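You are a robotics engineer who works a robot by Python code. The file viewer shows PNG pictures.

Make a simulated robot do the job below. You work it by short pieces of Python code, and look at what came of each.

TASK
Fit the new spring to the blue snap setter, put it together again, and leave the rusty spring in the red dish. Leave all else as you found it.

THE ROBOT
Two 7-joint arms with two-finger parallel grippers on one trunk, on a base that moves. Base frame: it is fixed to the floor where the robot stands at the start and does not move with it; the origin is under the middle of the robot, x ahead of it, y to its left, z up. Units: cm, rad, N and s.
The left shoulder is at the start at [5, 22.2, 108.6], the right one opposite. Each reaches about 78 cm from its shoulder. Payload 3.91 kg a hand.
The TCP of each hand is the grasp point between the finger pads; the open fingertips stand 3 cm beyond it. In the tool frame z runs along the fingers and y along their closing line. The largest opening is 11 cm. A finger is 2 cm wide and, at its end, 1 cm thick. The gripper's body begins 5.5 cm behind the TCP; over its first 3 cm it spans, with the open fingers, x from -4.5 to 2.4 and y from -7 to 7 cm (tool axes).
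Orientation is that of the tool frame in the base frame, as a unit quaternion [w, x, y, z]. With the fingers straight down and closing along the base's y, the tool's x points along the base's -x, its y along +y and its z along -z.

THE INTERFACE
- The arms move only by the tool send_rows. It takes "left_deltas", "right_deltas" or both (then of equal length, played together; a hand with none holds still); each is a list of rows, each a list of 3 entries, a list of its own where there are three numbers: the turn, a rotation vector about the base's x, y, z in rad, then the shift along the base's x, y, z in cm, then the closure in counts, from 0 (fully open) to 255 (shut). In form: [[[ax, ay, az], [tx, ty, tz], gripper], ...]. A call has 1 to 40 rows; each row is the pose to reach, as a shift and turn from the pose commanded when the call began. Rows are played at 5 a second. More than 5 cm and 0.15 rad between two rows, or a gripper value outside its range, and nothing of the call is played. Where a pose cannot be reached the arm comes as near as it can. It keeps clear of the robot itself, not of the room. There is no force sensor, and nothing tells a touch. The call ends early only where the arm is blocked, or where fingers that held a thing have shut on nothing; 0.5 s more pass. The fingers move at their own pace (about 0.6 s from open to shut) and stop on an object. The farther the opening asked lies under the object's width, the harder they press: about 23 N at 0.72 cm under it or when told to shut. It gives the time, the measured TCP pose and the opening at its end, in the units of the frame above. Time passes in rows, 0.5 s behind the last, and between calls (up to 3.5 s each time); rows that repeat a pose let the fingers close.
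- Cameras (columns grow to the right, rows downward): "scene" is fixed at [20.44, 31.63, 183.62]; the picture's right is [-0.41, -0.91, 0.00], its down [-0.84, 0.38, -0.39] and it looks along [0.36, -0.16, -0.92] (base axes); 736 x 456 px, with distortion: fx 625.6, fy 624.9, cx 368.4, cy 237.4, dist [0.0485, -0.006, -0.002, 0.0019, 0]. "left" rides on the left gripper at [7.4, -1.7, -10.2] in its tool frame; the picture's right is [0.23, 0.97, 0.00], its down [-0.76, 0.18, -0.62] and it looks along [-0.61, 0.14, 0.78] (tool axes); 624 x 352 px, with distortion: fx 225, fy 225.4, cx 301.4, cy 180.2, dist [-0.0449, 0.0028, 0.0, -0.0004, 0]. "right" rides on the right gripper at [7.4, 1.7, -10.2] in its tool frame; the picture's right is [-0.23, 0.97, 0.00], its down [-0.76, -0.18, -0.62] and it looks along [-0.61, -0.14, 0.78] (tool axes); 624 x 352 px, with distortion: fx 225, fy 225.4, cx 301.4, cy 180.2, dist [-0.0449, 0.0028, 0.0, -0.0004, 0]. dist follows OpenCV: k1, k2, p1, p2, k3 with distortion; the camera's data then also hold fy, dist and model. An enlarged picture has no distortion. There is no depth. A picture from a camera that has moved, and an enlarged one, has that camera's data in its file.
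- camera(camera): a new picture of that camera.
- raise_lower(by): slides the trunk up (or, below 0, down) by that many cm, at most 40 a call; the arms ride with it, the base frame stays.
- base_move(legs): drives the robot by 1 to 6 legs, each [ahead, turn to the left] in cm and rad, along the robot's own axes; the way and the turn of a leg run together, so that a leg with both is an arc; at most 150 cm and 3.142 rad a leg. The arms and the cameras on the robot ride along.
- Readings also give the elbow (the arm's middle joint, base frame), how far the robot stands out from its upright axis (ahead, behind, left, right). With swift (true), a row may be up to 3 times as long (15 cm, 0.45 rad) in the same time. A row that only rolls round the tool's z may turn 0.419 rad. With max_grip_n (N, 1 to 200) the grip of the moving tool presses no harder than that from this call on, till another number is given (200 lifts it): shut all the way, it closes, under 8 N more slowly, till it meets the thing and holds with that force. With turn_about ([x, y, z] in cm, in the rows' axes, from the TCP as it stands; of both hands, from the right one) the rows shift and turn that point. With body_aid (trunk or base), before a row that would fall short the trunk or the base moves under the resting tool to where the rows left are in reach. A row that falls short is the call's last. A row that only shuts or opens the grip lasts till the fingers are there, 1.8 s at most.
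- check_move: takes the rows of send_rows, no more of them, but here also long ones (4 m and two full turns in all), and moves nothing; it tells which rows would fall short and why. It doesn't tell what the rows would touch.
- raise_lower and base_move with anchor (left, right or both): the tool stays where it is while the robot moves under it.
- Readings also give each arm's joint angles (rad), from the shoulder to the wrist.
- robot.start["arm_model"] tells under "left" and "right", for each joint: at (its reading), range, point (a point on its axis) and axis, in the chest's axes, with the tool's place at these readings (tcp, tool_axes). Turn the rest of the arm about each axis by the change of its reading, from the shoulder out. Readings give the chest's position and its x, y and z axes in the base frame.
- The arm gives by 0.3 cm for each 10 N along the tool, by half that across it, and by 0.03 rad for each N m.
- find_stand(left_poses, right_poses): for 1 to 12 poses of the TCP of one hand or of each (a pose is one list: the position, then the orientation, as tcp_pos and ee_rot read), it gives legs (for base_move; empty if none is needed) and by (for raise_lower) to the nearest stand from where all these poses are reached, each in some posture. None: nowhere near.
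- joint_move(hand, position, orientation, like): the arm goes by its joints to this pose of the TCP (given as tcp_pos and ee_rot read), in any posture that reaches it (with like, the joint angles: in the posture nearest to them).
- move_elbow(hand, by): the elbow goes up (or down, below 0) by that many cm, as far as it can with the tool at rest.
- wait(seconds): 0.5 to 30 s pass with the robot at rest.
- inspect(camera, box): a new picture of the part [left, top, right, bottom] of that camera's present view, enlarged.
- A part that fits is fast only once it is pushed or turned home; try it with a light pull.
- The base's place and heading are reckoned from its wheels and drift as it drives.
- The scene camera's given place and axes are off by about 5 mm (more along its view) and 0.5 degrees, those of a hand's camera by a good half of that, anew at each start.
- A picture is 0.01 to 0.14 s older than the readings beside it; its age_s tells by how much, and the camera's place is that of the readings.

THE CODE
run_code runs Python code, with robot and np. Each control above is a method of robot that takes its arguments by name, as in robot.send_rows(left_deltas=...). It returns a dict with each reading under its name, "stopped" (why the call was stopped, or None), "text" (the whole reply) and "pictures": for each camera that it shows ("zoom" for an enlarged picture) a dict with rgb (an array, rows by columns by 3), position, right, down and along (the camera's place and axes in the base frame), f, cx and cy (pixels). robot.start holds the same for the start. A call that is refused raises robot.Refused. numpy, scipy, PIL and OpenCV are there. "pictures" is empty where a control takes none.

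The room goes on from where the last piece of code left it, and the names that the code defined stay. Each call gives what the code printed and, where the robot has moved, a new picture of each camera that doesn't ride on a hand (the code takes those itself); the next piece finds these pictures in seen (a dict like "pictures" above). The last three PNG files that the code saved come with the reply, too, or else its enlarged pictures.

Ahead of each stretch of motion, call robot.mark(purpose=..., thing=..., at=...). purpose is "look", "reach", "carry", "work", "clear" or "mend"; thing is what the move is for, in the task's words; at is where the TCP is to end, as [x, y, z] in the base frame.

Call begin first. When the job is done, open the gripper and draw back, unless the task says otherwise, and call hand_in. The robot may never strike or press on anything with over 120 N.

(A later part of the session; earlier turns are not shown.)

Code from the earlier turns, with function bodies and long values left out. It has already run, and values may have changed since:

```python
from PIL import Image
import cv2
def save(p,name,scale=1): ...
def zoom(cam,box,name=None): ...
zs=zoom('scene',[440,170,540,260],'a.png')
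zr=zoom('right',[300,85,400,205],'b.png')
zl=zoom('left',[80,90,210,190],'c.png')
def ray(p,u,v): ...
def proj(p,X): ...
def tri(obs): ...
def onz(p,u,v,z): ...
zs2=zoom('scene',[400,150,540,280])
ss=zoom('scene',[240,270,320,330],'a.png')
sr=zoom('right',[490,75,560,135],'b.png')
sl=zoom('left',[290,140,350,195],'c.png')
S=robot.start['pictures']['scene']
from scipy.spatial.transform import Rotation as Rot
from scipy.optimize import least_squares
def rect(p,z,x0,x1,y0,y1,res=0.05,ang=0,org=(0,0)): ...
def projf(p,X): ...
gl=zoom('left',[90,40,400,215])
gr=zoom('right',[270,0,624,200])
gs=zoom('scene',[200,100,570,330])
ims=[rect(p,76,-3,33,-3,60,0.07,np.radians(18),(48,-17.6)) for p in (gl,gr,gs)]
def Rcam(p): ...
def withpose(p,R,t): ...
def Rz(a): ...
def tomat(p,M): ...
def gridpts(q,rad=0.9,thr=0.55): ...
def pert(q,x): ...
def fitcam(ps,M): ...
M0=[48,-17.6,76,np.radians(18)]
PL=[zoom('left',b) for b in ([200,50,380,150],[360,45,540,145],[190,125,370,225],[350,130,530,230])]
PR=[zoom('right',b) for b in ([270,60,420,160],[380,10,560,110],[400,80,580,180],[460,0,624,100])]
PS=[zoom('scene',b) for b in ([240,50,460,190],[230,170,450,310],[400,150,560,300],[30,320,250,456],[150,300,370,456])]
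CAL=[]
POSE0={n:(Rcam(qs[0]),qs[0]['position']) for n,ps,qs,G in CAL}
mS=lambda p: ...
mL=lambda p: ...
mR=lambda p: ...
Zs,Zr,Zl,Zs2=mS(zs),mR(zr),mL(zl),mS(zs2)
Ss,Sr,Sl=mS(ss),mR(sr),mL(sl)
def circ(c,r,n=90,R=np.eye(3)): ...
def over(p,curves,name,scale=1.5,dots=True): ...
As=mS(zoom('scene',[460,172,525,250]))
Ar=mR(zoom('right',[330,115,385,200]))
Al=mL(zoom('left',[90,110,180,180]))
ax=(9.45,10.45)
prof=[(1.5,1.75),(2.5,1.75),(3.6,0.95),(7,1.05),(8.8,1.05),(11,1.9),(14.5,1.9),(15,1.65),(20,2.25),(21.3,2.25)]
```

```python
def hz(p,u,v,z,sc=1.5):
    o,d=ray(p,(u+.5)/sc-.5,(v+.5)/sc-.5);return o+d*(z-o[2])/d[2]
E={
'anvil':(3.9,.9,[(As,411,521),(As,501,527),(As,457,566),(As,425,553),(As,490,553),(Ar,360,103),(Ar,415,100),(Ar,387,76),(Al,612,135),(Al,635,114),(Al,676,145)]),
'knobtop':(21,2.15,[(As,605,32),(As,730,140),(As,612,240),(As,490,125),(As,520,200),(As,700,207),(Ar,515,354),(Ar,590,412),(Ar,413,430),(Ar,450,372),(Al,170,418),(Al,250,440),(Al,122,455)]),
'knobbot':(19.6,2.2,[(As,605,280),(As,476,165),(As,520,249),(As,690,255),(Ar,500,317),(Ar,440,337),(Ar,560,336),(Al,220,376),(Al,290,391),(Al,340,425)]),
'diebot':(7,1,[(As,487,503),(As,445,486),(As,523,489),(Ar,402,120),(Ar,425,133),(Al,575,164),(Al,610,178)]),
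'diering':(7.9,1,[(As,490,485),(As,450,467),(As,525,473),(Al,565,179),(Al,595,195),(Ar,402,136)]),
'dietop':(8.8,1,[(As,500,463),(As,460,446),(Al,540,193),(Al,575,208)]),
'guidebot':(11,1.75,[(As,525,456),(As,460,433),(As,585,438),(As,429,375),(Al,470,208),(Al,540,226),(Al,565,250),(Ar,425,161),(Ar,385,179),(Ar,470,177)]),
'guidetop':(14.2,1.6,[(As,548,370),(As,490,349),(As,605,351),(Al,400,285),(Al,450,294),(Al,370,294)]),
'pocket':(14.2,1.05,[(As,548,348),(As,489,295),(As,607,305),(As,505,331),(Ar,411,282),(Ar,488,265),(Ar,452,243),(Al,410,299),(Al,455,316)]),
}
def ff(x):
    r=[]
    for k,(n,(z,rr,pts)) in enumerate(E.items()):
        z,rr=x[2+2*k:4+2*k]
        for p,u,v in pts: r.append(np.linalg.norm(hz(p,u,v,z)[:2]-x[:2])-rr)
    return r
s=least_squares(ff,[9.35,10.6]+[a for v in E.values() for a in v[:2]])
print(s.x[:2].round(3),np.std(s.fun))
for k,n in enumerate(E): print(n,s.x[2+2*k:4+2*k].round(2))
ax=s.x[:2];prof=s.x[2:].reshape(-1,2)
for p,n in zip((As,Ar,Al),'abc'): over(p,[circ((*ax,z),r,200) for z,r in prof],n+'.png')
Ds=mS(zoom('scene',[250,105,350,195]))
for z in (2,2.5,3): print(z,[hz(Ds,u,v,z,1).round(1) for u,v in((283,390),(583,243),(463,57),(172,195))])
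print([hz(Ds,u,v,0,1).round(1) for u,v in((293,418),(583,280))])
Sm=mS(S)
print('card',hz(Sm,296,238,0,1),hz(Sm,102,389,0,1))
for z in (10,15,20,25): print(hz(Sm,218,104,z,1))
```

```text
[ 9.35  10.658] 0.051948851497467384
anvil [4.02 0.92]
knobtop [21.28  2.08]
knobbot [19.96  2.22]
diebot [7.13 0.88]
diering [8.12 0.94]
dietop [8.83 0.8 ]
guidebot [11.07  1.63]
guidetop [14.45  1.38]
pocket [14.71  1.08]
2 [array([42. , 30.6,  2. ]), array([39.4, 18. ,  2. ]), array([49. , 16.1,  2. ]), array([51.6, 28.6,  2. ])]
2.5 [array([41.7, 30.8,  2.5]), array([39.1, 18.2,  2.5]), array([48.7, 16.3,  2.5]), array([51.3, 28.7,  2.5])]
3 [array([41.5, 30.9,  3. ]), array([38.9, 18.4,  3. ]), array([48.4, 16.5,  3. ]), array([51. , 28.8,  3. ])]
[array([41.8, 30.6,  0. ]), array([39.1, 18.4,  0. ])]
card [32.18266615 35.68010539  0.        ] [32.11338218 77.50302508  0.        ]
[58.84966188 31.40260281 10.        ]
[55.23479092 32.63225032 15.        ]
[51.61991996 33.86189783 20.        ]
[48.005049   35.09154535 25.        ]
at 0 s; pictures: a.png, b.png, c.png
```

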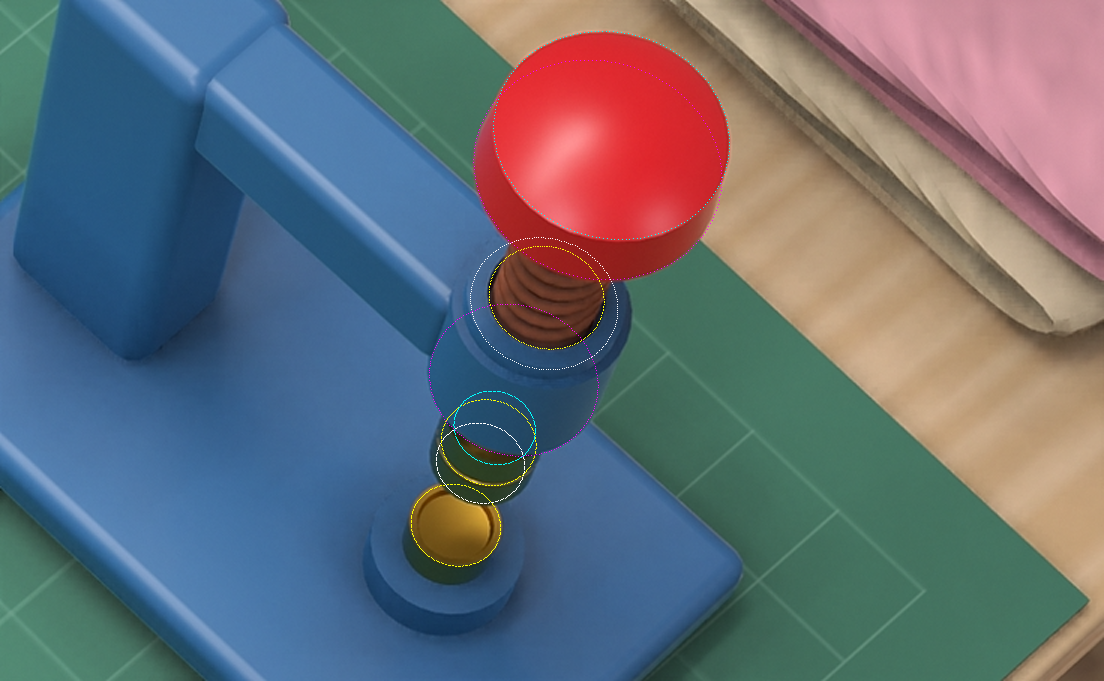

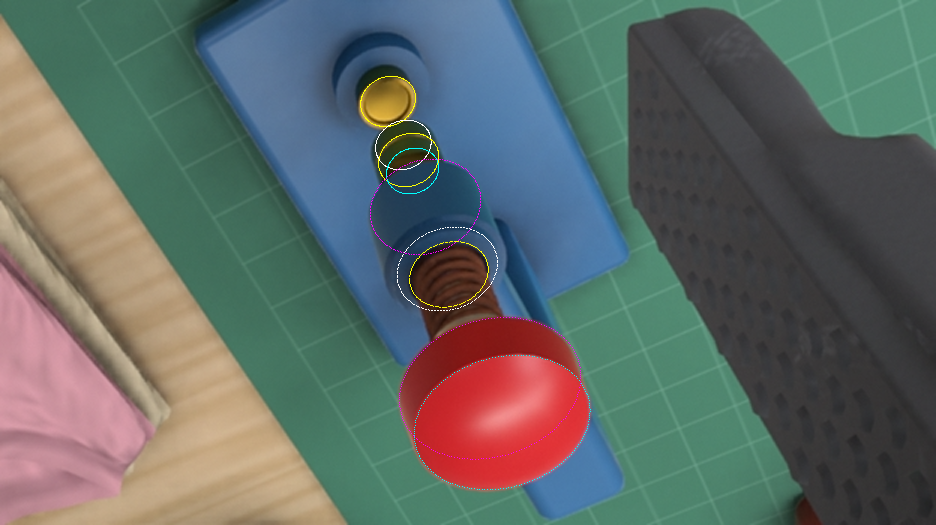

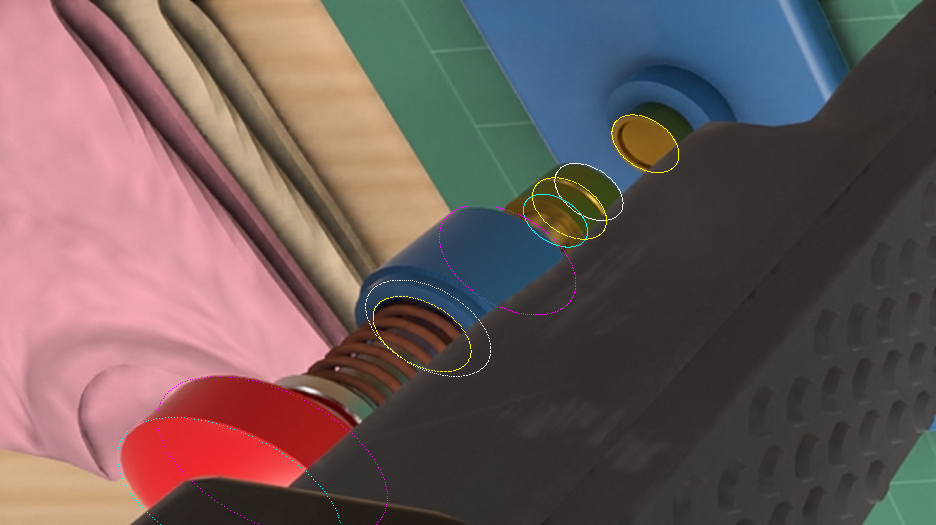

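```python
p=zoom('scene',[480,270,736,456],'a.png')
p=zoom('scene',[550,70,736,260],'b.png')
p=zoom('scene',[310,250,500,440],'c.png')
M=[48.15,-17.7,76.42,np.radians(17.55)]
def m2b(P,M_=None):
    M_=M if M_ is None else M_
    return Rz(M_[3])@np.array(P,float)+np.array(M_[:3])
def ori(head,pitch,camtop=True):
    h,t=np.radians(head),np.radians(pitch)
    z=np.array([np.cos(h)*np.cos(t),np.sin(h)*np.cos(t),-np.sin(t)])
    x=np.array([np.cos(h)*np.sin(t),np.sin(h)*np.sin(t),np.cos(t)])*(1 if camtop else -1)
    return np.stack([x,np.cross(z,x),z],1)
def quat(R): q=Rot.from_matrix(R).as_quat(); return [float(q[3]),*map(float,q[:3])]
def q2R(q): return Rot.from_quat([*q[1:],q[0]]).as_matrix()
def pose(P,R,ahead=0): return [*map(float,np.array(P)-R[:,2]*ahead),*quat(R)]
die=m2b([*ax,8.3]);dish=m2b([45.2,23.5,3]);nsp=m2b([24.45,46.03,4]);print(die,dish,nsp)
LP=[pose(die,ori(-40,20),1.8),pose(die-[0,0,3.4],ori(-40,20),1.8),pose(die+[0,0,9],ori(-40,35),1.8),pose(dish,ori(0,40),1.8),pose(nsp,ori(0,40),1.8)]
RP=[pose(die+[0,0,12.4],ori(0,90,False),1.5),pose(die+[0,0,25],ori(0,90,False),1.5)]
print(robot.find_stand(left_poses=LP,right_poses=RP)['text'])
```

```text
[53.85081317 -4.71925211 84.72      ] [84.15998653 18.33568884 79.42      ] [57.58216222 33.56009867 80.42      ]
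legs: [[0.0, 0.464], [16.77, 0.0], [0.0, -0.726]]
by: 0.0
at 0 s; pictures: scene, a.png, b.png, c.png
```

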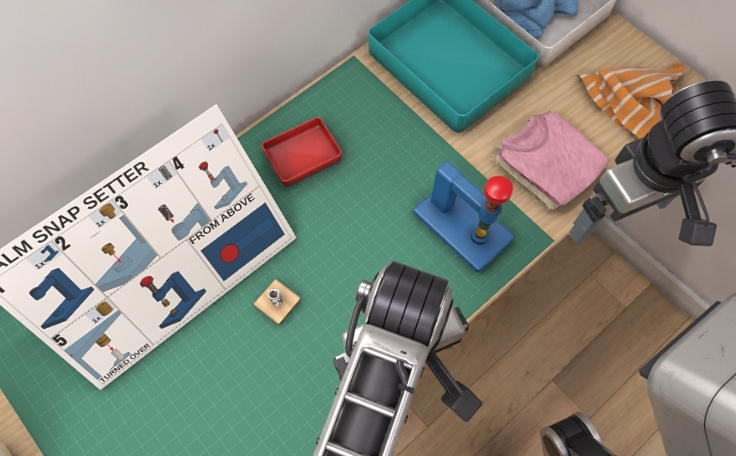

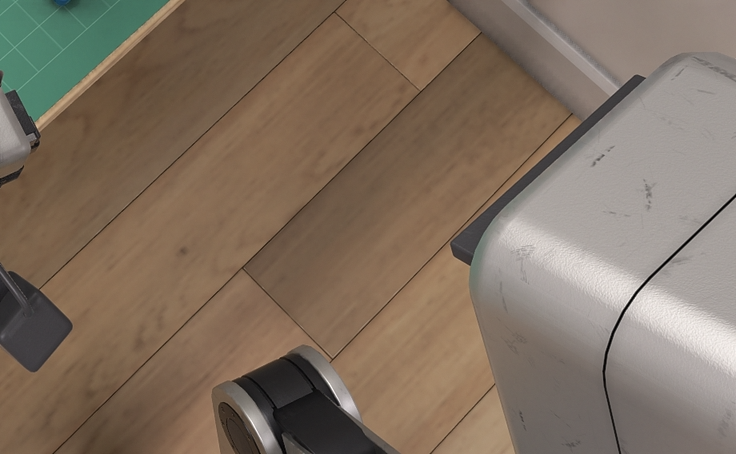

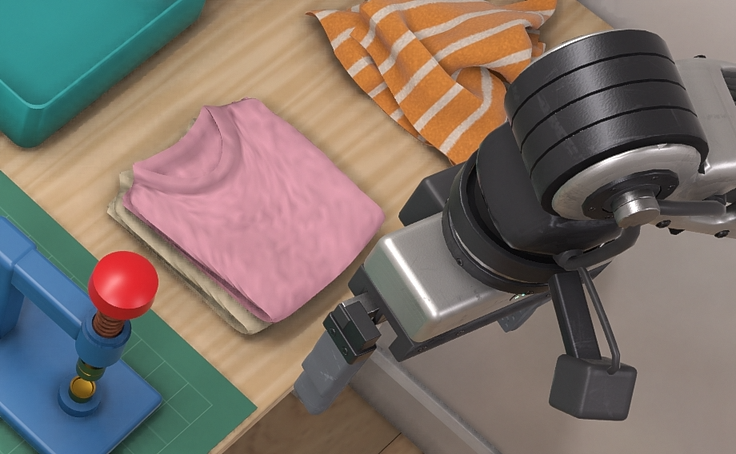

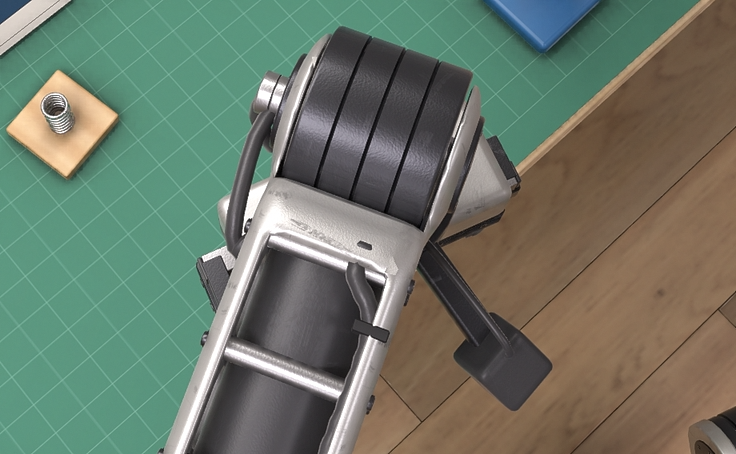

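```python
AM=robot.start['arm_model']
def fk(h,q):
    m=AM[h];R=np.eye(3);t=np.zeros(3);pts=[]
    for i in range(7):
        p=np.array(m['point'][i]);a=np.array(m['axis'][i]);a=a/np.linalg.norm(a)
        pts.append(R@p+t)
        Ri=cv2.Rodrigues(a*(q[i]-m['at'][i]))[0]
        t=t+R@(p-Ri@p);R=R@Ri
    return R@np.array(m['tcp'])+t,R@np.array(m['tool_axes']).T,np.array(pts)
def rv(R): return Rot.from_matrix(R).as_rotvec()
def ik(h,P,R,q0,w=0.05):
    lo,hi=np.array(AM[h]['range']).T
    def f(q):
        p,r,_=fk(h,q);return np.concatenate([p-P,20*rv(r@R.T),w*(q-q0)])
    s=least_squares(f,np.clip(q0,lo+1e-3,hi-1e-3),bounds=(lo,hi),max_nfev=60)
    return s.x,np.linalg.norm(s.fun[:6])
def sols(h,P,R,n=14):
    lo,hi=np.array(AM[h]['range']).T;rng=np.random.default_rng(0);out=[]
    for k in range(n):
        q,e=ik(h,P,R,lo+(hi-lo)*(0.15+0.7*rng.random(7)))
        if e<0.1: out.append((round(float(min((q-lo).min(),(hi-q).min())),2),q.round(2),fk(h,q)[2][3].round(0)))
    return sorted(out,key=lambda a:-a[0])
ch=np.array([15,0,108.5])
for ps_ in LP:
    print('pose',np.round(ps_[:3],1))
    for s_ in sols('left',np.array(ps_[:3])-ch,q2R(ps_[3:]))[:4]: print('  ',s_)
for ps_ in RP:
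    print('pose',np.round(ps_[:3],1))
    for s_ in sols('right',np.array(ps_[:3])-ch,q2R(ps_[3:]))[:4]: print('  ',s_)
for ps_ in LP:
    a=list(ps_);a[0]-=15
    print(robot.find_stand(left_poses=[a])['text'])
for ps_ in RP:
    a=list(ps_);a[0]-=15
    print(robot.find_stand(right_poses=[a])['text'])
```

```text
pose [52.6 -3.6 85.3]
   (0.27, array([ 1.29,  0.49, -2.  ,  2.25, -0.29, -1.13, -1.45]), array([31., 35., -8.]))
   (0.27, array([ 0.26,  0.42, -1.  ,  2.25, -0.13, -0.91, -2.54]), array([ 13.,  33., -27.]))
   (0.27, array([ 0.72,  0.57, -1.44,  2.25, -0.24, -0.99, -2.01]), array([ 22.,  37., -20.]))
   (0.03, array([-0.37, -0.37, -0.41,  2.25,  0.22, -0.97,  2.42]), array([ -3.,  11., -26.]))
pose [52.6 -3.6 81.9]
   (0.35, array([ 1.14,  0.51, -1.97,  2.16, -0.4 , -1.07, -1.48]), array([ 29.,  35., -12.]))
   (0.35, array([ 0.2 ,  0.43, -1.01,  2.16, -0.19, -0.79, -2.52]), array([ 12.,  33., -27.]))
   (0.35, array([ 0.64,  0.57, -1.45,  2.16, -0.35, -0.9 , -1.98]), array([ 21.,  37., -21.]))
   (0.03, array([-0.4 , -0.35, -0.37,  2.16, -2.83,  0.86, -0.8 ]), array([ -4.,  11., -26.]))
pose [52.7 -3.8 94.8]
   (0.17, array([ 2.42,  0.03, -2.39,  2.35,  0.29, -0.76, -0.67]), array([26., 22., 21.]))
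   (0.17, array([ 0.65,  0.22, -0.91,  2.35,  0.32, -1.6 , -2.58]), array([ 24.,  27., -23.]))
   (0.17, array([ 1.01,  0.42, -1.2 ,  2.35, -2.69,  1.45,  0.93]), array([ 29.,  33., -14.]))
   (0.17, array([ 1.14,  0.45, -1.31,  2.35,  0.49, -1.39, -2.09]), array([ 30.,  34., -11.]))
pose [82.8 18.3 80.6]
   (0.82, array([ 1.1 ,  0.48, -1.28,  1.18,  0.48, -0.84, -2.18]), array([ 30.,  34., -12.]))
   (0.75, array([ 1.04,  0.47, -1.17,  1.18,  0.44, -0.86, -2.25]), array([ 29.,  34., -13.]))
   (0.36, array([ 1.4 ,  0.49, -1.83,  1.18, -2.5 ,  0.69,  1.29]), array([32., 34., -5.]))
   (0.3, array([ 1.28,  0.5 , -1.61,  1.18, -2.56,  0.75,  1.16]), array([31., 35., -8.]))
pose [56.2 33.6 81.6]
   (0.25, array([-0.34,  0.88,  0.09,  2.26,  0.43, -0.98, -2.57]), array([  1.,  45., -18.]))
   (0.25, array([ 0.5 ,  1.5 , -1.08,  2.26,  0.17, -0.76, -1.72]), array([ 8., 52., -3.]))
   (0.25, array([ 1.14,  1.51, -1.74,  2.26,  0.14, -0.76, -1.66]), array([ 8., 52., -2.]))
   (0.25, array([ 0.58,  1.51, -1.17,  2.26,  0.16, -0.76, -1.72]), array([ 8., 52., -3.]))
pose [53.9 -4.7 98.6]
   (0.52, array([ 1.98,  0.42, -1.73,  1.82, -1.21,  1.49, -1.79]), array([ 31., -32.,  11.]))
   (0.49, array([ 2.26,  0.32, -2.07,  1.82,  2.18, -1.23,  1.22]), array([ 28., -30.,  18.]))
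   (0.45, array([ 1.9 ,  0.42, -1.64,  1.82, -1.27,  1.56, -1.76]), array([ 32., -33.,   9.]))
   (0.24, array([ 1.67,  0.41, -1.38,  1.82, -1.42,  1.77, -1.71]), array([ 33., -32.,   3.]))
pose [ 53.9  -4.7 111.2]
   (0.44, array([ 2.38,  0.33, -1.89,  1.59,  2.32, -1.57,  1.13]), array([ 25., -30.,  20.]))
   (0.24, array([ 2.13,  0.37, -1.56,  1.59, -1.04,  1.77, -1.86]), array([ 29., -31.,  15.]))
   (0.15, array([ 2.02,  0.36, -1.42,  1.59, -1.12,  1.86, -1.81]), array([ 31., -31.,  13.]))
   (0.06, array([ 1.92,  0.34, -1.28,  1.59, -1.21,  1.95, -1.77]), array([ 32., -30.,  10.]))
legs: []
by: 0.0
legs: []
by: 0.0
legs: []
by: 0.0
legs: [[7.5, 0.0]]
by: 0.0
legs: []
by: 0.0
legs: []
by: 0.0
legs: []
by: 0.0
at 0 s; pictures: scene
```

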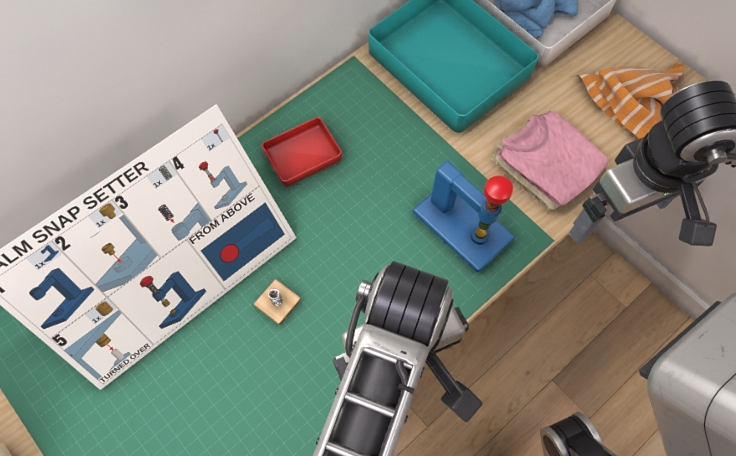

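```python
st=robot.start
CMD={h:[np.array(st[h+'_tcp_pos']),q2R(st[h+'_ee_rot']),0] for h in ('left','right')}
def row(h,P,R,g): return [rv(R@CMD[h][1].T).tolist(),(np.array(P)-CMD[h][0]).tolist(),int(round(g))]
sh=np.array([14,0,0])
def mk(P,R,a): return (np.array(P)-R[:,2]*a-sh,R,100)
W=[mk(die,ori(-40,20),10),mk(die,ori(-40,20),1.8),mk(die+[0,0,9],ori(-40,35),1.8),mk(dish,ori(0,40),1.8),mk(nsp,ori(0,40),1.8)]
print(robot.check_move(left_deltas=[row('left',*w) for w in W])['text'])
print(robot.check_move(left_deltas=[row('left',*W[3])])['text'])
q0=np.array(st['left_joint angles']);ch0=np.array(st['chest position'])
for s_ in sols('left',W[0][0]-ch0,W[0][1],30): print(s_)
```

```text
left hand would fall short: row 1, 2, 3, 4, 5 (row 1: joint 4 at its end (1 is at the shoulder); short by 11.4 cm and 0.855 rad; another posture of the arm reaches the last pose; with body_aid the robot looks for a place from which the rows are in reach)
left hand would fall short: row 1 (row 1: joint 2, 7 at its end (1 is at the shoulder); short by 14.9 cm and 0.942 rad; another posture of the arm reaches the last pose; with body_aid the robot looks for a place from which the rows are in reach)
at 0 s; pictures: scene
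```

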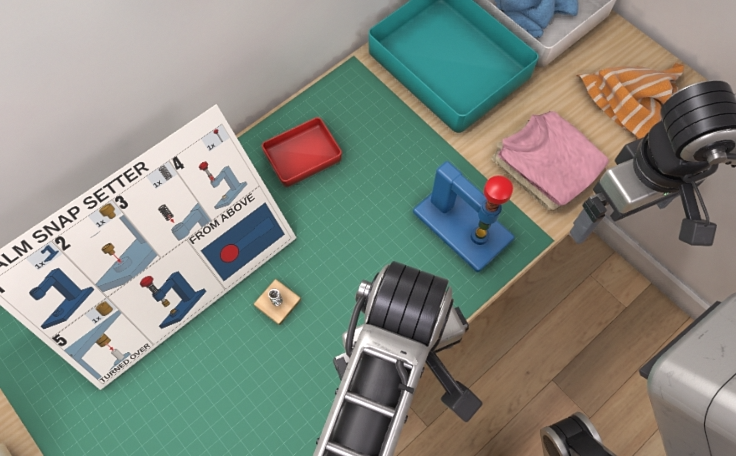

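```python
for q4 in (0.2,0.35,0.5,0.7,1.0,2.2,2.3,2.4,2.5):
    pts=fk('left',[1,.5,-1.3,q4,0,0,0])[2];print(q4,np.linalg.norm(pts[5]-pts[1]).round(1),end='; ')
print()
def wd(P,R,a,d,zc=108.5): return np.linalg.norm(np.array(P)-R[:,2]*(a+19)-np.array([d+5,22.3,zc])).round(1)
for d in (8,10,12,14):
  for hd in (-50,-60,-70):
    print(d,hd,'pre',wd(die,ori(hd,20),7,d),'die',wd(die,ori(hd,20),1.8,d),'sprpre',wd(die+[0,0,9],ori(hd,40),7,d),'sprup',wd(die+[0,0,13],ori(hd,40),1.8,d),
     'dish',wd(dish,ori(0,40),1.8,d),'nsp pre',[wd(nsp,ori(h2,40),7,d) for h2 in(0,-20,-40)],'nsp up',wd(nsp+[0,0,6],ori(-20,40),1.8,d))
```

```text
0.2 58.7; 0.35 58.4; 0.5 57.7; 0.7 56.4; 1.0 53.3; 2.2 30.1; 2.3 27.6; 2.4 25.0; 2.5 22.3; 
8 -50 pre 30.4 die 35.0 sprpre 30.5 sprup 34.1 dish 57.6 nsp pre [np.float64(29.4), np.float64(33.5), np.float64(39.6)] nsp up 35.1
8 -60 pre 32.8 die 36.7 sprpre 32.5 sprup 35.5 dish 57.6 nsp pre [np.float64(29.4), np.float64(33.5), np.float64(39.6)] nsp up 35.1
8 -70 pre 36.0 die 39.0 sprpre 35.1 sprup 37.5 dish 57.6 nsp pre [np.float64(29.4), np.float64(33.5), np.float64(39.6)] nsp up 35.1
10 -50 pre 28.7 die 33.4 sprpre 28.6 sprup 32.3 dish 55.6 nsp pre [np.float64(27.7), np.float64(32.0), np.float64(38.1)] nsp up 33.4
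10 -60 pre 31.1 die 35.0 sprpre 30.6 sprup 33.7 dish 55.6 nsp pre [np.float64(27.7), np.float64(32.0), np.float64(38.1)] nsp up 33.4
10 -70 pre 34.2 die 37.2 sprpre 33.2 sprup 35.6 dish 55.6 nsp pre [np.float64(27.7), np.float64(32.0), np.float64(38.1)] nsp up 33.4
12 -50 pre 27.2 die 31.8 sprpre 26.8 sprup 30.6 dish 53.7 nsp pre [np.float64(26.1), np.float64(30.6), np.float64(36.7)] nsp up 31.8
12 -60 pre 29.4 die 33.4 sprpre 28.7 sprup 31.9 dish 53.7 nsp pre [np.float64(26.1), np.float64(30.6), np.float64(36.7)] nsp up 31.8
12 -70 pre 32.4 die 35.5 sprpre 31.2 sprup 33.7 dish 53.7 nsp pre [np.float64(26.1), np.float64(30.6), np.float64(36.7)] nsp up 31.8
14 -50 pre 25.6 die 30.3 sprpre 25.1 sprup 28.8 dish 51.8 nsp pre [np.float64(24.6), np.float64(29.2), np.float64(35.4)] nsp up 30.2
14 -60 pre 27.7 die 31.8 sprpre 26.8 sprup 30.1 dish 51.8 nsp pre [np.float64(24.6), np.float64(29.2), np.float64(35.4)] nsp up 30.2
14 -70 pre 30.7 die 33.9 sprpre 29.3 sprup 31.9 dish 51.8 nsp pre [np.float64(24.6), np.float64(29.2), np.float64(35.4)] nsp up 30.2
at 0 s; pictures: none, as the robot has not moved
```

```python
RD=ori(-62,20)
Ppre=die-RD[:,2]*11+[0,0,1]
print(Ppre)
P0=Ppre-[12,0,0]
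SS=sols('left',P0-ch0,RD,30)
for s_ in SS: print(s_)
qt,e=ik('left',P0-ch0,RD,np.array([0.9,0.7,-1.6,2.2,-0.2,-1.1,-1.8]));print(qt.round(3),e,fk('left',qt)[2][3]+ch0)
for a in np.linspace(0,1,11):
    p_,R_,pts=fk('left',q0+(qt-q0)*a);print((p_+ch0).round(0),R_[:,2].round(2),(pts[3]+ch0).round(0))
```

```text
[48.99806458  4.40744061 89.48222158]
(0.18, array([ 1.56,  0.99, -2.09,  2.33, -0.41, -0.32, -1.44]), array([23., 46., -1.]))
(0.18, array([ 0.84,  1.04, -1.3 ,  2.33,  0.61, -0.37, -2.66]), array([ 18.,  47., -11.]))
(0.18, array([ 0.29,  0.81, -0.66,  2.33, -2.17,  0.67, -0.11]), array([ 13.,  43., -20.]))
(0.18, array([ 0.07,  0.49, -0.35,  2.33, -2.13,  0.98, -0.39]), array([  9.,  36., -26.]))
(0.18, array([ 0.22,  0.74, -0.57,  2.33, -2.15,  0.74, -0.19]), array([ 12.,  41., -22.]))
(0.18, array([ 0.55,  0.97, -0.98,  2.33, -2.31,  0.48,  0.16]), array([ 16.,  46., -15.]))
(0.18, array([ 0.35,  0.85, -0.73,  2.33, -2.2 ,  0.62, -0.05]), array([ 13.,  44., -19.]))
(0.18, array([ 0.49,  0.94, -0.9 ,  2.33, -2.27,  0.52,  0.1 ]), array([ 15.,  45., -16.]))
(0.18, array([ 0.7 ,  1.01, -1.14,  2.33, -2.41,  0.42,  0.32]), array([ 17.,  46., -13.]))
(0.18, array([ 0.44,  0.92, -0.85,  2.33, -2.25,  0.55,  0.05]), array([ 14.,  45., -17.]))
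(0.18, array([ 1.15,  1.05, -1.64,  2.33,  0.24, -0.3 , -2.21]), array([20., 47., -7.]))
(0.18, array([ 0.75,  1.02, -1.2 ,  2.33,  0.68, -0.39, -2.76]), array([ 17.,  47., -12.]))
(0.18, array([ 0.77,  1.03, -1.22,  2.33, -2.47,  0.39,  0.4 ]), array([ 17.,  47., -12.]))
(0.18, array([ 0.16,  0.67, -0.5 ,  2.33, -2.14,  0.81, -0.25]), array([ 11.,  40., -23.]))
(0.18, array([-0.01,  0.25, -0.21,  2.33, -2.16,  1.2 , -0.55]), array([  7.,  29., -29.]))
(0.18, array([-0.05, -0.21,  0.01,  2.33,  0.85, -1.57,  2.31]), array([  5.,  16., -29.]))
(0.18, array([ 0.3 ,  0.82, -0.68,  2.33, -2.18,  0.66, -0.1 ]), array([ 13.,  43., -20.]))
(0.18, array([ 0.9 ,  1.04, -1.37,  2.33, -2.6 ,  0.35,  0.56]), array([ 18.,  47., -10.]))
(0.18, array([ 0.1 ,  0.56, -0.41,  2.33, -2.13,  0.91, -0.33]), array([  9.,  37., -25.]))
(0.18, array([ 0.11,  0.59, -0.43,  2.33, -2.13,  0.89, -0.31]), array([ 10.,  38., -25.]))
(0.18, array([ 0.35,  0.86, -0.74,  2.33, -2.2 ,  0.61, -0.04]), array([ 13.,  44., -19.]))
(0.11, array([-0.05, -0.29,  0.05,  2.33,  0.82, -1.64,  2.25]), array([  6.,  14., -29.]))
(0.04, array([-1.12,  2.5 ,  0.48,  2.33, -0.96, -0.65, -0.62]), array([28., 39.,  9.]))
(0.0, array([ 0.26,  0.78, -0.63,  2.33,  0.98, -0.7 ,  3.  ]), array([ 12.,  42., -21.]))
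(0.0, array([ 1.48,  1.01, -2.  ,  2.33,  2.86,  0.3 ,  1.55]), array([22., 46., -2.]))
[ 1.3    1.041 -1.807  2.331  0.011 -0.287 -1.935] 0.0003315921180769408 [ 20.9780836   46.97314748 103.52094813]
[ 33.  23. 115.] [-0. -0. -1.] [ 12.  42. 130.]
[ 37.  31. 113.] [ 0.19  0.04 -0.98] [  9.  45. 127.]
[ 39.  38. 110.] [ 0.34  0.09 -0.94] [  6.  48. 124.]
[ 40.  42. 105.] [ 0.45  0.13 -0.88] [  5.  50. 120.]
[ 42.  44. 101.] [ 0.54  0.14 -0.83] [  4.  51. 116.]
[44. 43. 97.] [ 0.64  0.09 -0.76] [  5.  52. 112.]
[46. 38. 93.] [ 0.73 -0.02 -0.68] [  7.  52. 108.]
[47. 30. 91.] [ 0.79 -0.19 -0.58] [ 10.  52. 105.]
[47. 21. 90.] [ 0.78 -0.41 -0.48] [ 13.  50. 104.]
[43. 12. 90.] [ 0.66 -0.64 -0.39] [ 17.  49. 103.]
[37.  4. 89.] [ 0.44 -0.83 -0.34] [ 21.  47. 104.]
at 0 s; pictures: none, as the robot has not moved
```

```python
def totool(p,P,R): return withpose(p,R.T@Rcam(p),R.T@(p['position']-P))
TL=lambda p:totool(p,np.array(st['left_tcp_pos']),q2R(st['left_ee_rot']))
TR=lambda p:totool(p,np.array(st['right_tcp_pos']),q2R(st['right_ee_rot']))
FL=[TL(zoom('left',[90,95,230,205])),TL(zoom('left',[350,135,490,245]))]
FR=[TR(zoom('right',[120,145,260,255])),TR(zoom('right',[360,105,500,220]))]
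def face(p,y):
    zs_=np.arange(4,-6,-0.0125);xs=np.arange(-2.5,2.5,0.0125);X,Z=np.meshgrid(xs,zs_)
    uv=projf(p,np.stack([X,0*X+y,Z],-1).reshape(-1,3)).reshape(X.shape+(2,)).astype(np.float32)
    im=cv2.remap(p['rgb'].astype(np.uint8),uv[...,0],uv[...,1],cv2.INTER_CUBIC)
    im=(255*(im/255.)**0.6).astype(np.uint8)
    im[::80,::4]=(255,255,0);im[::4,40::80]=(255,255,0);im[320,:]=(255,0,0);im[::2,200]=(255,0,0)
    return im
Image.fromarray(np.hstack([face(FL[0],-5.5),face(FL[1],5.5),face(FR[0],-5.5),face(FR[1],5.5)])).save('a.png')
save(FL[0],'b.png',1.5);save(FL[1],'c.png',1.5)
print(FL[0]['position'],FR[0]['position'])
```

```text
[  7.34344532  -1.71531655 -10.17      ] [  7.4037252    1.85519627 -10.16      ]
at 0 s; pictures: a.png, b.png, c.png
```

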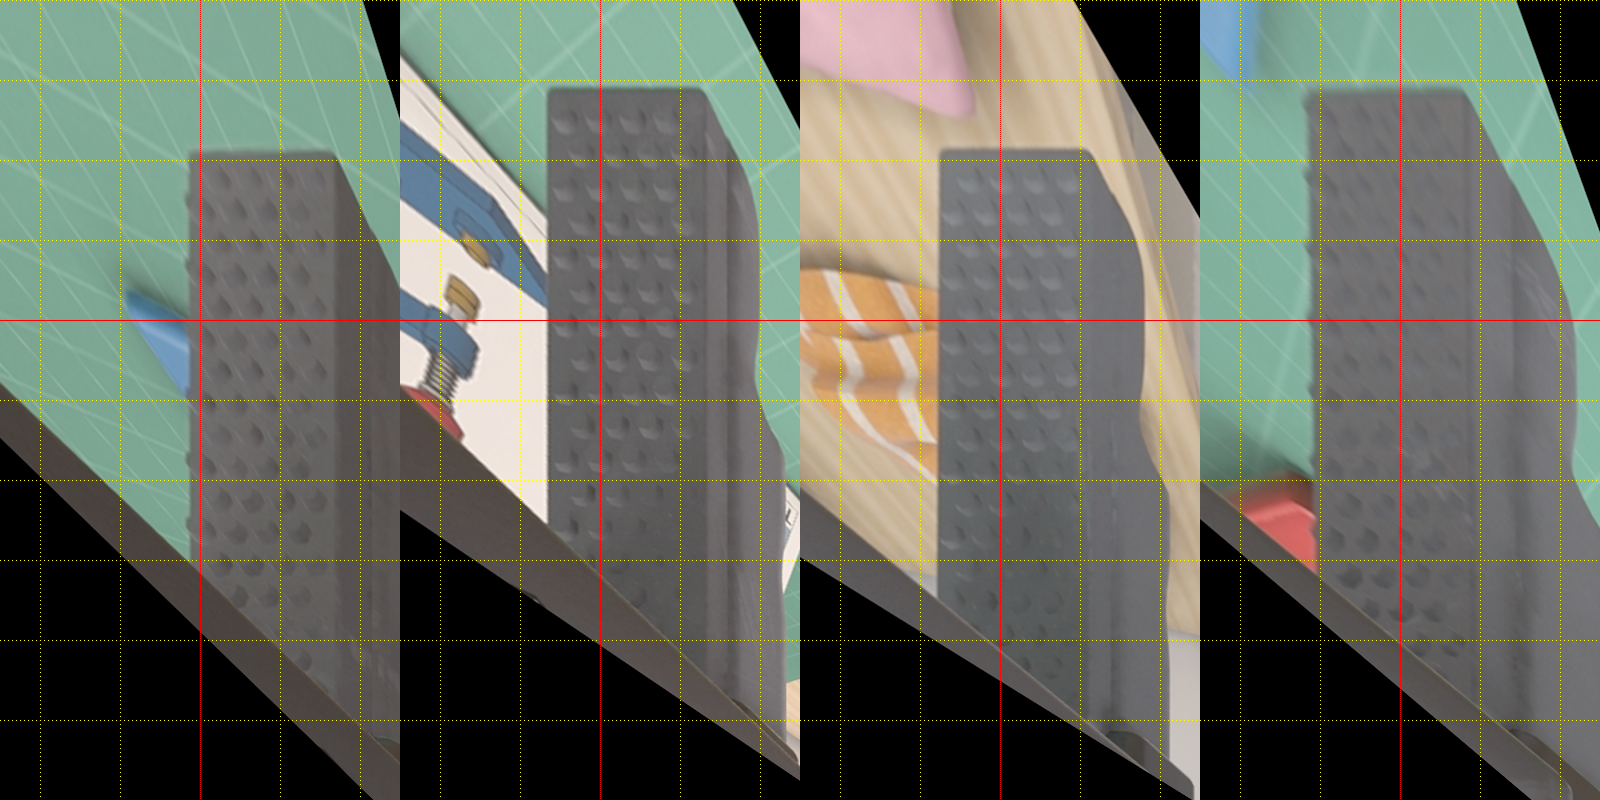

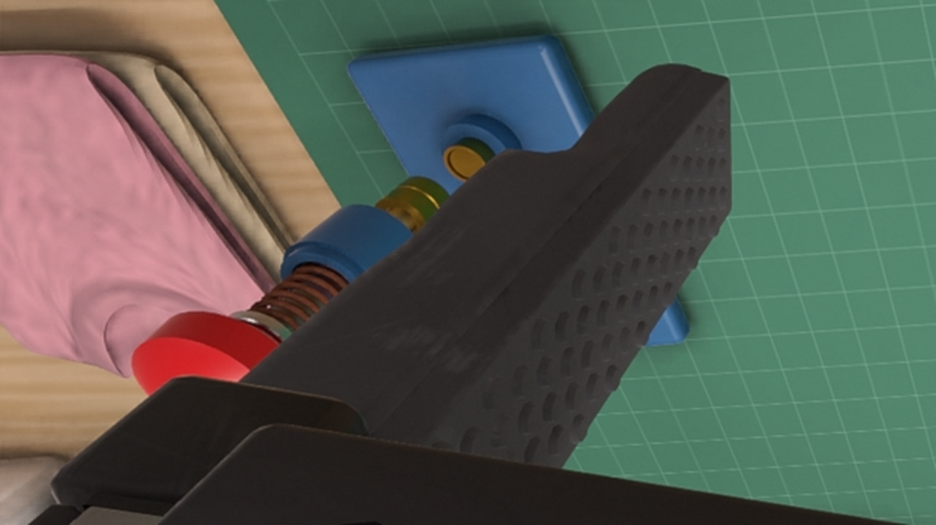

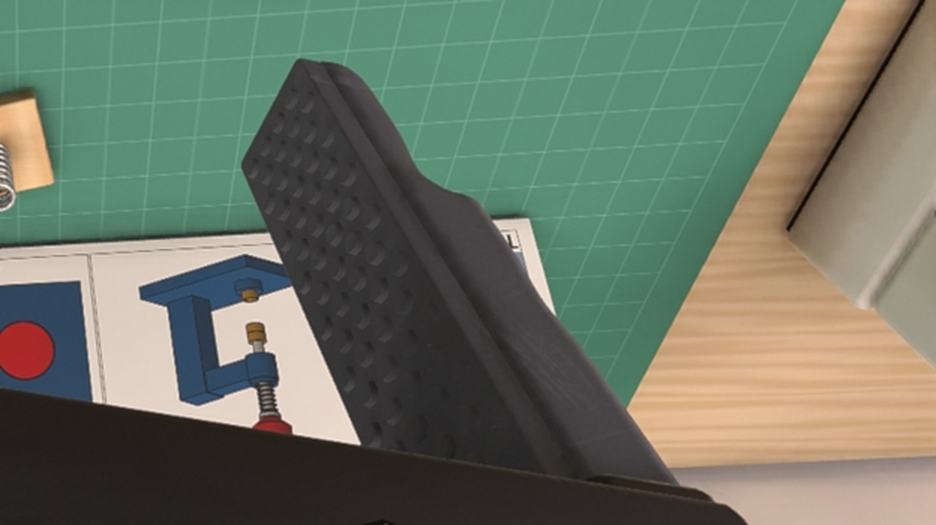

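```python
RD=ori(-55,20)
Ppre=die-RD[:,2]*9.5+[0,0,0.3]
P0=Ppre-[12,0,0]
qt,e=ik('left',P0-ch0,RD,np.array([1.1,0.9,-1.65,2.3,0,-0.5,-2.0]));print(qt.round(3),e)
robot.mark(purpose='reach',thing='upper die of the blue snap setter',at=Ppre.tolist())
r=robot.joint_move(hand='left',position=P0.tolist(),orientation=quat(RD),like=qt.tolist());print(r['text'])
if r['stopped'] is None:
    r=robot.base_move(legs=[[12,0]]);print(r['text'])
```

```text
[ 1.055  0.95  -1.625  2.362 -0.04  -0.533 -1.966] 3.195389844657513e-05
time: 4.6
left_tcp_pos: [36.71, 2.61, 88.22]
left_ee_rot: [0.264, 0.726, -0.378, 0.51]
left_opening: 11.03
left_joint angles: [1.038, 0.951, -1.618, 2.361, -0.056, -0.534, -1.965]
left_elbow: [21.66, 45.38, 98.87]
right_tcp_pos: [38.95, -10.69, 113.23]
right_ee_rot: [0.0, 0.0, 1.0, 0.0]
right_opening: 10.98
right_joint angles: [1.953, 0.501, -1.267, 1.639, -1.164, 2.009, -1.859]
right_elbow: [29.74, -34.87, 119.33]
trunk travel left (down, up): [-32.8, 15.5]
robot x, y, heading: [0.03, 0.34, 0.004]
stands out: [43.8, 29.3, 51.2, 41.6]
chest position: [-0.01, 0.05, 108.45]
chest axes: [[1.0, 0.0, 0.0], [0.0, 1.0, 0.0], [0.0, 0.0, 1.0]]
time: 6.0
left_tcp_pos: [48.57, 2.62, 88.29]
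left_ee_rot: [0.265, 0.726, -0.377, 0.51]
left_opening: 11.03
left_joint angles: [1.038, 0.951, -1.616, 2.361, -0.054, -0.532, -1.963]
left_elbow: [33.2, 45.34, 98.83]
right_tcp_pos: [50.87, -10.62, 113.15]
right_ee_rot: [0.0, 0.001, 1.0, 0.0]
right_opening: 10.98
right_joint angles: [1.953, 0.501, -1.267, 1.639, -1.164, 2.009, -1.859]
right_elbow: [41.47, -34.77, 119.3]
trunk travel left (down, up): [-32.8, 15.5]
robot x, y, heading: [12.19, 0.01, -0.0]
stands out: [43.9, 29.3, 51.3, 41.6]
chest position: [11.86, -0.08, 108.49]
chest axes: [[1.0, -0.0015, -0.0001], [0.0015, 1.0, 0.0], [0.0001, 0.0, 1.0]]
at 6 s; pictures: scene
```

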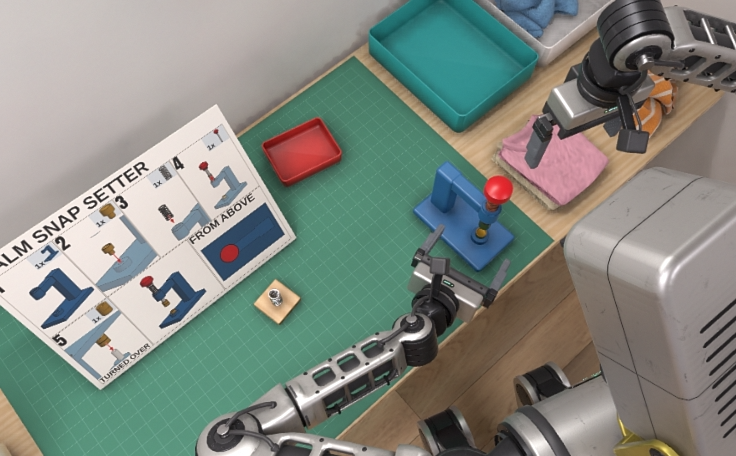

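```python
st1=r
pl=robot.camera(camera='left');print(pl['text']);pl=pl['pictures']['left']; save(pl,'a.png',1.8)
pr=robot.camera(camera='right')['pictures']['right']; save(pr,'b.png',1.8)
uv=projf(pl,die)[0];print(uv)
p=zoom('left',[int(uv[0]-70),int(uv[1]-60),int(uv[0]+70),int(uv[1]+30)]);save(p,'c.png',1.8)
```

```text
taken
[301.07907968 109.80054583]
at 6 s; pictures: a.png, b.png, c.png
```

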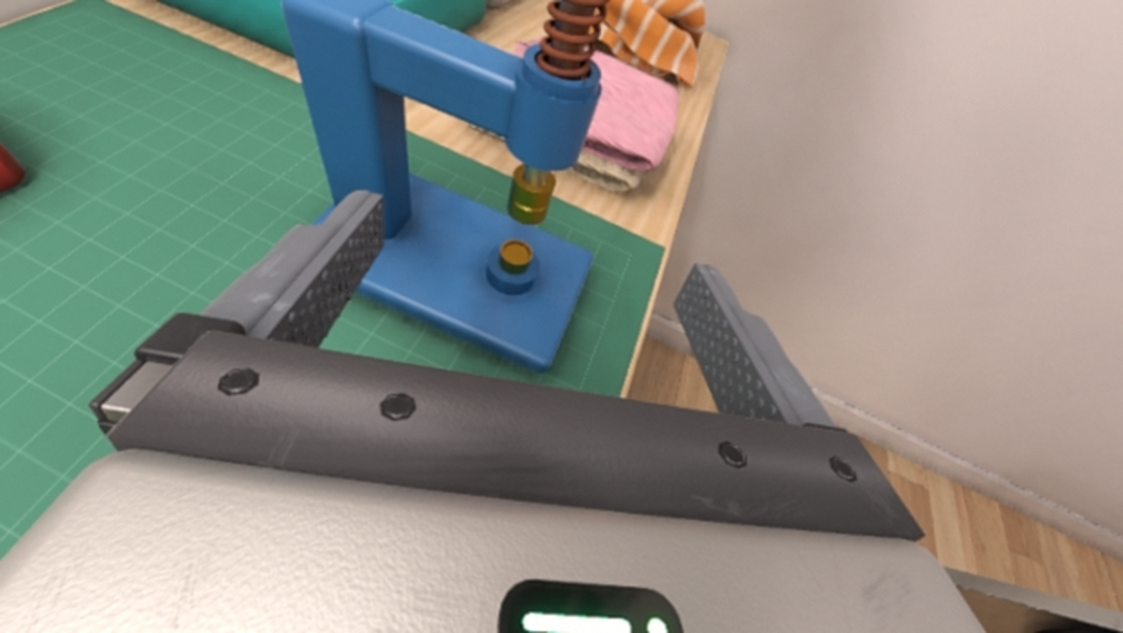

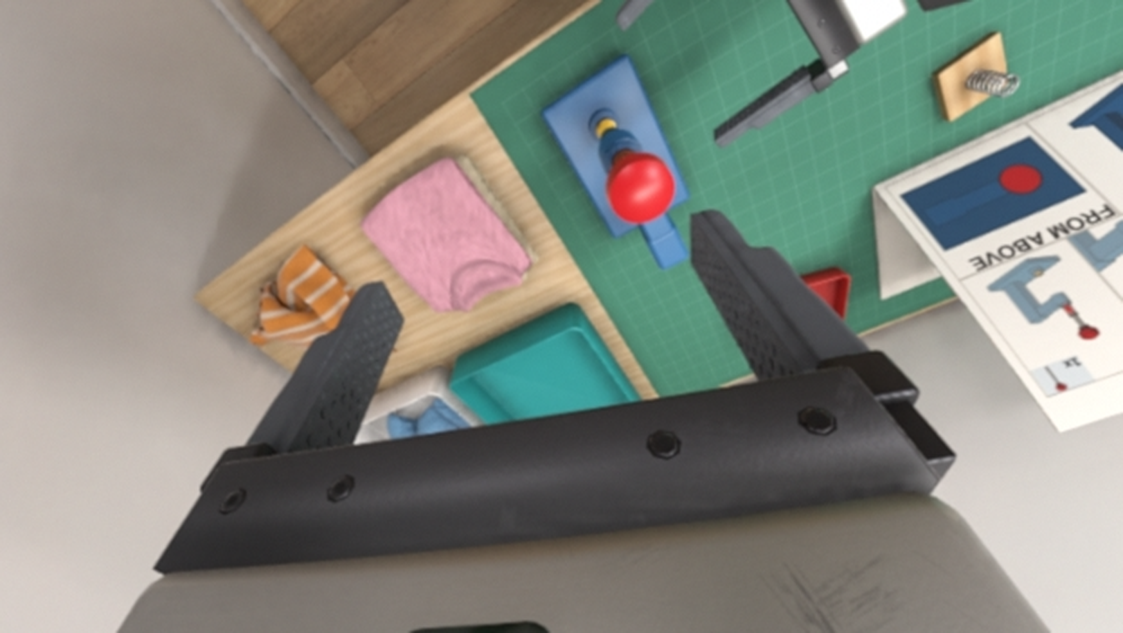

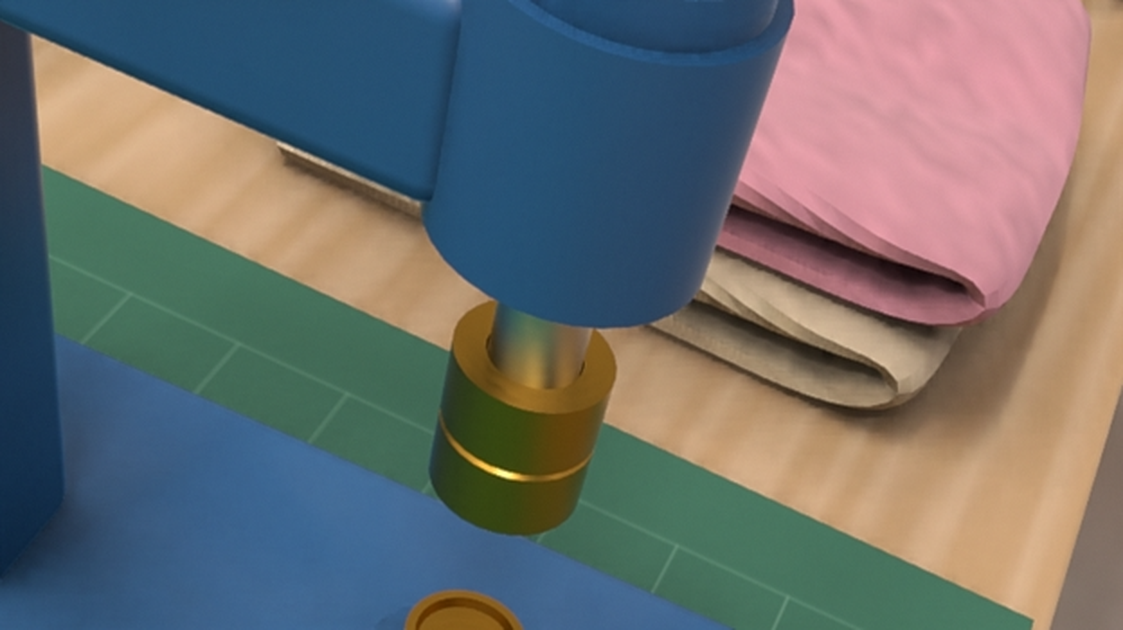

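```python
VIEWS=[]
def info(qs,G):
    f=lambda x: np.concatenate([((projf(pert(q,x),g[:,:3])-g[:,3:])).ravel() for q,g in zip(qs,G) if len(g)])
    r0=f(np.zeros(6));J=np.stack([(f(np.eye(6)[i]*1e-4)-r0)/1e-4 for i in range(6)],1)
    ok=abs(r0)<1.5;J=J[ok];sig=max(0.5,2*np.std(r0[ok]))
    return np.linalg.inv(J.T@J/sig**2)
def addview(h,rd,ps,qs,G,k):
    VIEWS.append(dict(h=h,k=k,P=np.array(rd[h+'_tcp_pos']),R=q2R(rd[h+'_ee_rot']),cp=np.array(ps[0]['position']),cR=Rcam(ps[0]),mp=qs[0]['position'],mR=Rcam(qs[0]),C=info(qs,G)))
for n,ps,qs,G in CAL[:2]: addview(n,st,ps,qs,G,0)
PL=[zoom('left',b) for b in ([0,0,180,110],[0,90,180,200],[0,170,120,300],[200,60,380,160],[200,130,380,230])]
PR=[zoom('right',b) for b in ([255,10,420,120],[380,10,560,110],[290,110,480,225],[460,0,624,100])]
for h,ps in (('left',PL),('right',PR)):
    qs,G=fitcam(ps,M);addview(h,st1,ps,qs,G,1)
for v in VIEWS:
    R=v['cR']@v['mR'].T;t=v['cp']-R@v['mp']
    print(v['h'],v['k'],t.round(2),np.degrees(rv(R)).round(2),'axis',(R@np.array([*ax,8.3])+t).round(2),'cam in tool',(v['R'].T@(v['cp']-v['P'])).round(2),np.sqrt(np.diag(v['C'])).round(4))
Fing={'left':[(FL[0],-1,[(-.125,2.10,-1,1),(1.69,2.10,1,1),(-.11,-3,-1,0)],11.03),(FL[1],1,[(-.66,2.9,-1,1),(1.31,2.9,1,1),(-.66,-2.5,-1,0)],11.03)],
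'right':[(FR[0],-1,[(-.76,2.14,-1,1),(1.125,2.14,1,1),(-.78,-3.4,-1,0)],11.0),(FR[1],1,[(-1.16,2.875,-1,1),(.84,2.875,1,1),(-1.08,-3,-1,0)],11.0)]}
FOBS=[]
for h in Fing:
    for p,sg,pts,op in Fing[h]:
        for x,z,sx,tip in pts:
            d=Rcam(p).T@(np.array([x,5.5*sg,z])-p['position']);FOBS.append((h,d/np.linalg.norm(d),sg,sx,tip,11.0))
NOM={}
for h,y in (('left',-1.73),('right',1.73)):
    vs=[v for v in VIEWS if v['h']==h]
    NOM[h]=(Rot.from_matrix([v['R'].T@v['cR'] for v in vs]).mean().as_matrix(),np.array([7.38,y,-10.18]))
def calib(verbose=True):
    global HE,MM,FP,M
    def unpack(x):
        he={h:(NOM[h][0]@Rot.from_rotvec(x[6*i:6*i+3]).as_matrix(),NOM[h][1]+x[6*i+3:6*i+6]) for i,h in enumerate(('left','right'))}
        return he,[x[12:16],np.array([x[16],x[17],x[14],x[18]])],x[19:22]
    def f(x):
        he,mm,fp=unpack(x);r=[x[0:3]/.006,x[3:6]/.35,x[6:9]/.006,x[9:12]/.35,(mm[0]-mm[1])/[.3,.3,1,.006],(fp-[3,0.03,1])/[.1,.07,.05]]
        for v in VIEWS:
            h=v['h'];Rt=v['cR']@NOM[h][0].T;Pt=0.5*(v['P']+v['cp']-Rt@NOM[h][1])
            m=mm[v['k']];Rm=Rz(m[3]).T
            Rc=Rm@Rt@he[h][0];pc=Rm@(Pt+Rt@he[h][1]-m[:3])
            e=np.concatenate([rv(v['mR'].T@Rc),v['mR'].T@(pc-v['mp'])])
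            C=v['C']+np.diag([.0012]*3+[.04]*3)**2
            r.append(np.linalg.solve(np.linalg.cholesky(C),e))
        for h,d,sg,sx,tip,op in FOBS:
            dd=he[h][0]@d;o=he[h][1];X=np.array([sx*fp[2],sg*(op/2+fp[1]),fp[0]])
            if tip: r.append(np.cross(X-o,dd)/.03)
            else: n=np.cross(dd,[0,0,1]);r.append([(X-o)@n/np.linalg.norm(n)/.04])
        return np.concatenate(r)
    s=least_squares(f,[0]*12+list(M)+[M[0],M[1],M[3],3,0,1])
    HE,MM,FP=unpack(s.x);M=list(MM[1])
    if verbose: print('x',s.x.round(4),'\nsd',np.sqrt(np.diag(np.linalg.inv(s.jac.T@s.jac))).round(3),'chi',2*s.cost,len(s.fun))
calib()
print(m2b([*ax,8.3]))
```

```text
n [40, 26, 4, 0, 0] med res 0.153
n [27, 53, 49, 40] med res 0.127
left 0 [ 47.98 -17.58  76.33] [ 0.05 -0.06 17.5 ] axis [53.68 -4.61 84.65] cam in tool [  7.34  -1.72 -10.17] [0.0004 0.0002 0.0001 0.0155 0.0255 0.0066]
right 0 [ 48.5  -17.84  76.65] [-0.37 -0.08 17.68] axis [54.15 -4.8  84.88] cam in tool [  7.4    1.86 -10.16] [0.0005 0.0003 0.0002 0.0108 0.0241 0.0238]
left 1 [ 48.47 -17.19  76.52] [ 0.13  0.07 17.5 ] axis [54.2  -4.23 84.84] cam in tool [  7.25  -1.82 -10.19] [0.0004 0.0006 0.0005 0.0172 0.0176 0.0196]
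right 1 [ 48.47 -18.12  76.62] [-0.35 -0.06 17.62] axis [54.14 -5.08 84.85] cam in tool [  7.51   1.48 -10.22] [0.0005 0.0004 0.0003 0.0186 0.0315 0.0161]
x [ 1.80000e-03 -1.00000e-04 -8.00000e-04 -4.67800e-01  1.71100e-01
  2.68500e-01  3.40000e-03  2.90000e-03  4.80000e-03 -5.70000e-03
  2.22200e-01  4.66800e-01  4.83957e+01 -1.74461e+01  7.60910e+01
  3.06200e-01  4.84307e+01 -1.74773e+01  3.06000e-01  3.02250e+00
  6.31000e-02  9.70300e-01] 
sd [0.001 0.001 0.001 0.05  0.02  0.08  0.001 0.001 0.001 0.051 0.024 0.08
 0.065 0.036 0.079 0.001 0.054 0.045 0.001 0.053 0.038 0.013] chi 10.223280102617641 71
[54.13482444 -4.49804487 84.39098095]
at 6 s; pictures: 073_zoom.png, 074_zoom.png, 075_zoom.png
```

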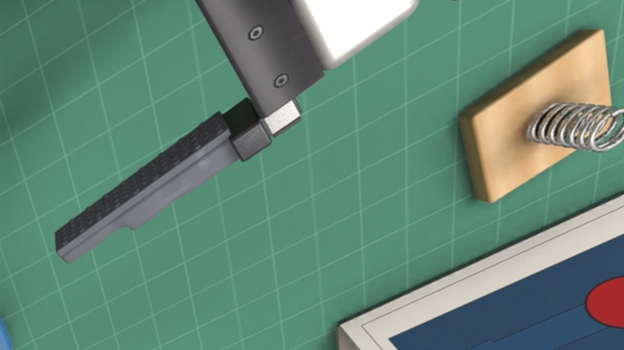

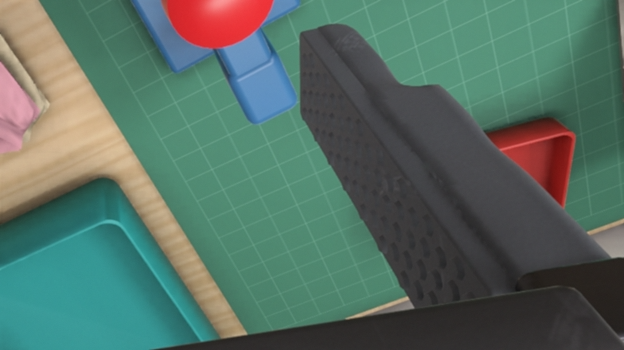

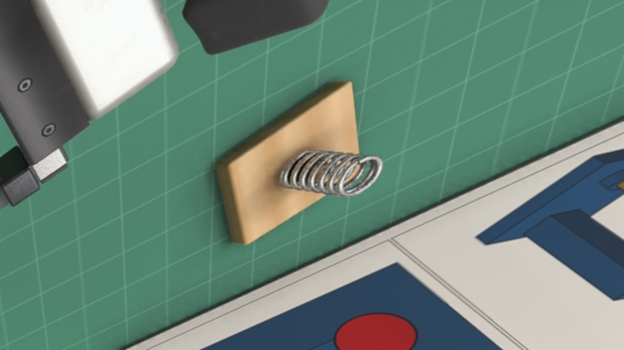

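```python
vL=VIEWS[2];vR=VIEWS[3]
Bl=withpose(p,vL['mR'],vL['mp'])
Bl2=withpose(zoom('left',[270,0,360,70]),vL['mR'],vL['mp'])
Bl3=withpose(zoom('left',[255,85,325,170]),vL['mR'],vL['mp'])
prof=[(4.0,.9),(7.4,1.0),(9.2,1.0),(9.2,.55),(11.1,1.65),(14.1,1.65),(14.7,1.08),(14.7,1.5)]
for q,n in zip((Bl,Bl2,Bl3),'abc'): over(q,[circ((*ax,z),r,200) for z,r in prof],n+'.png',2)
```

```text
at 6 s; pictures: a.png, b.png, c.png
```

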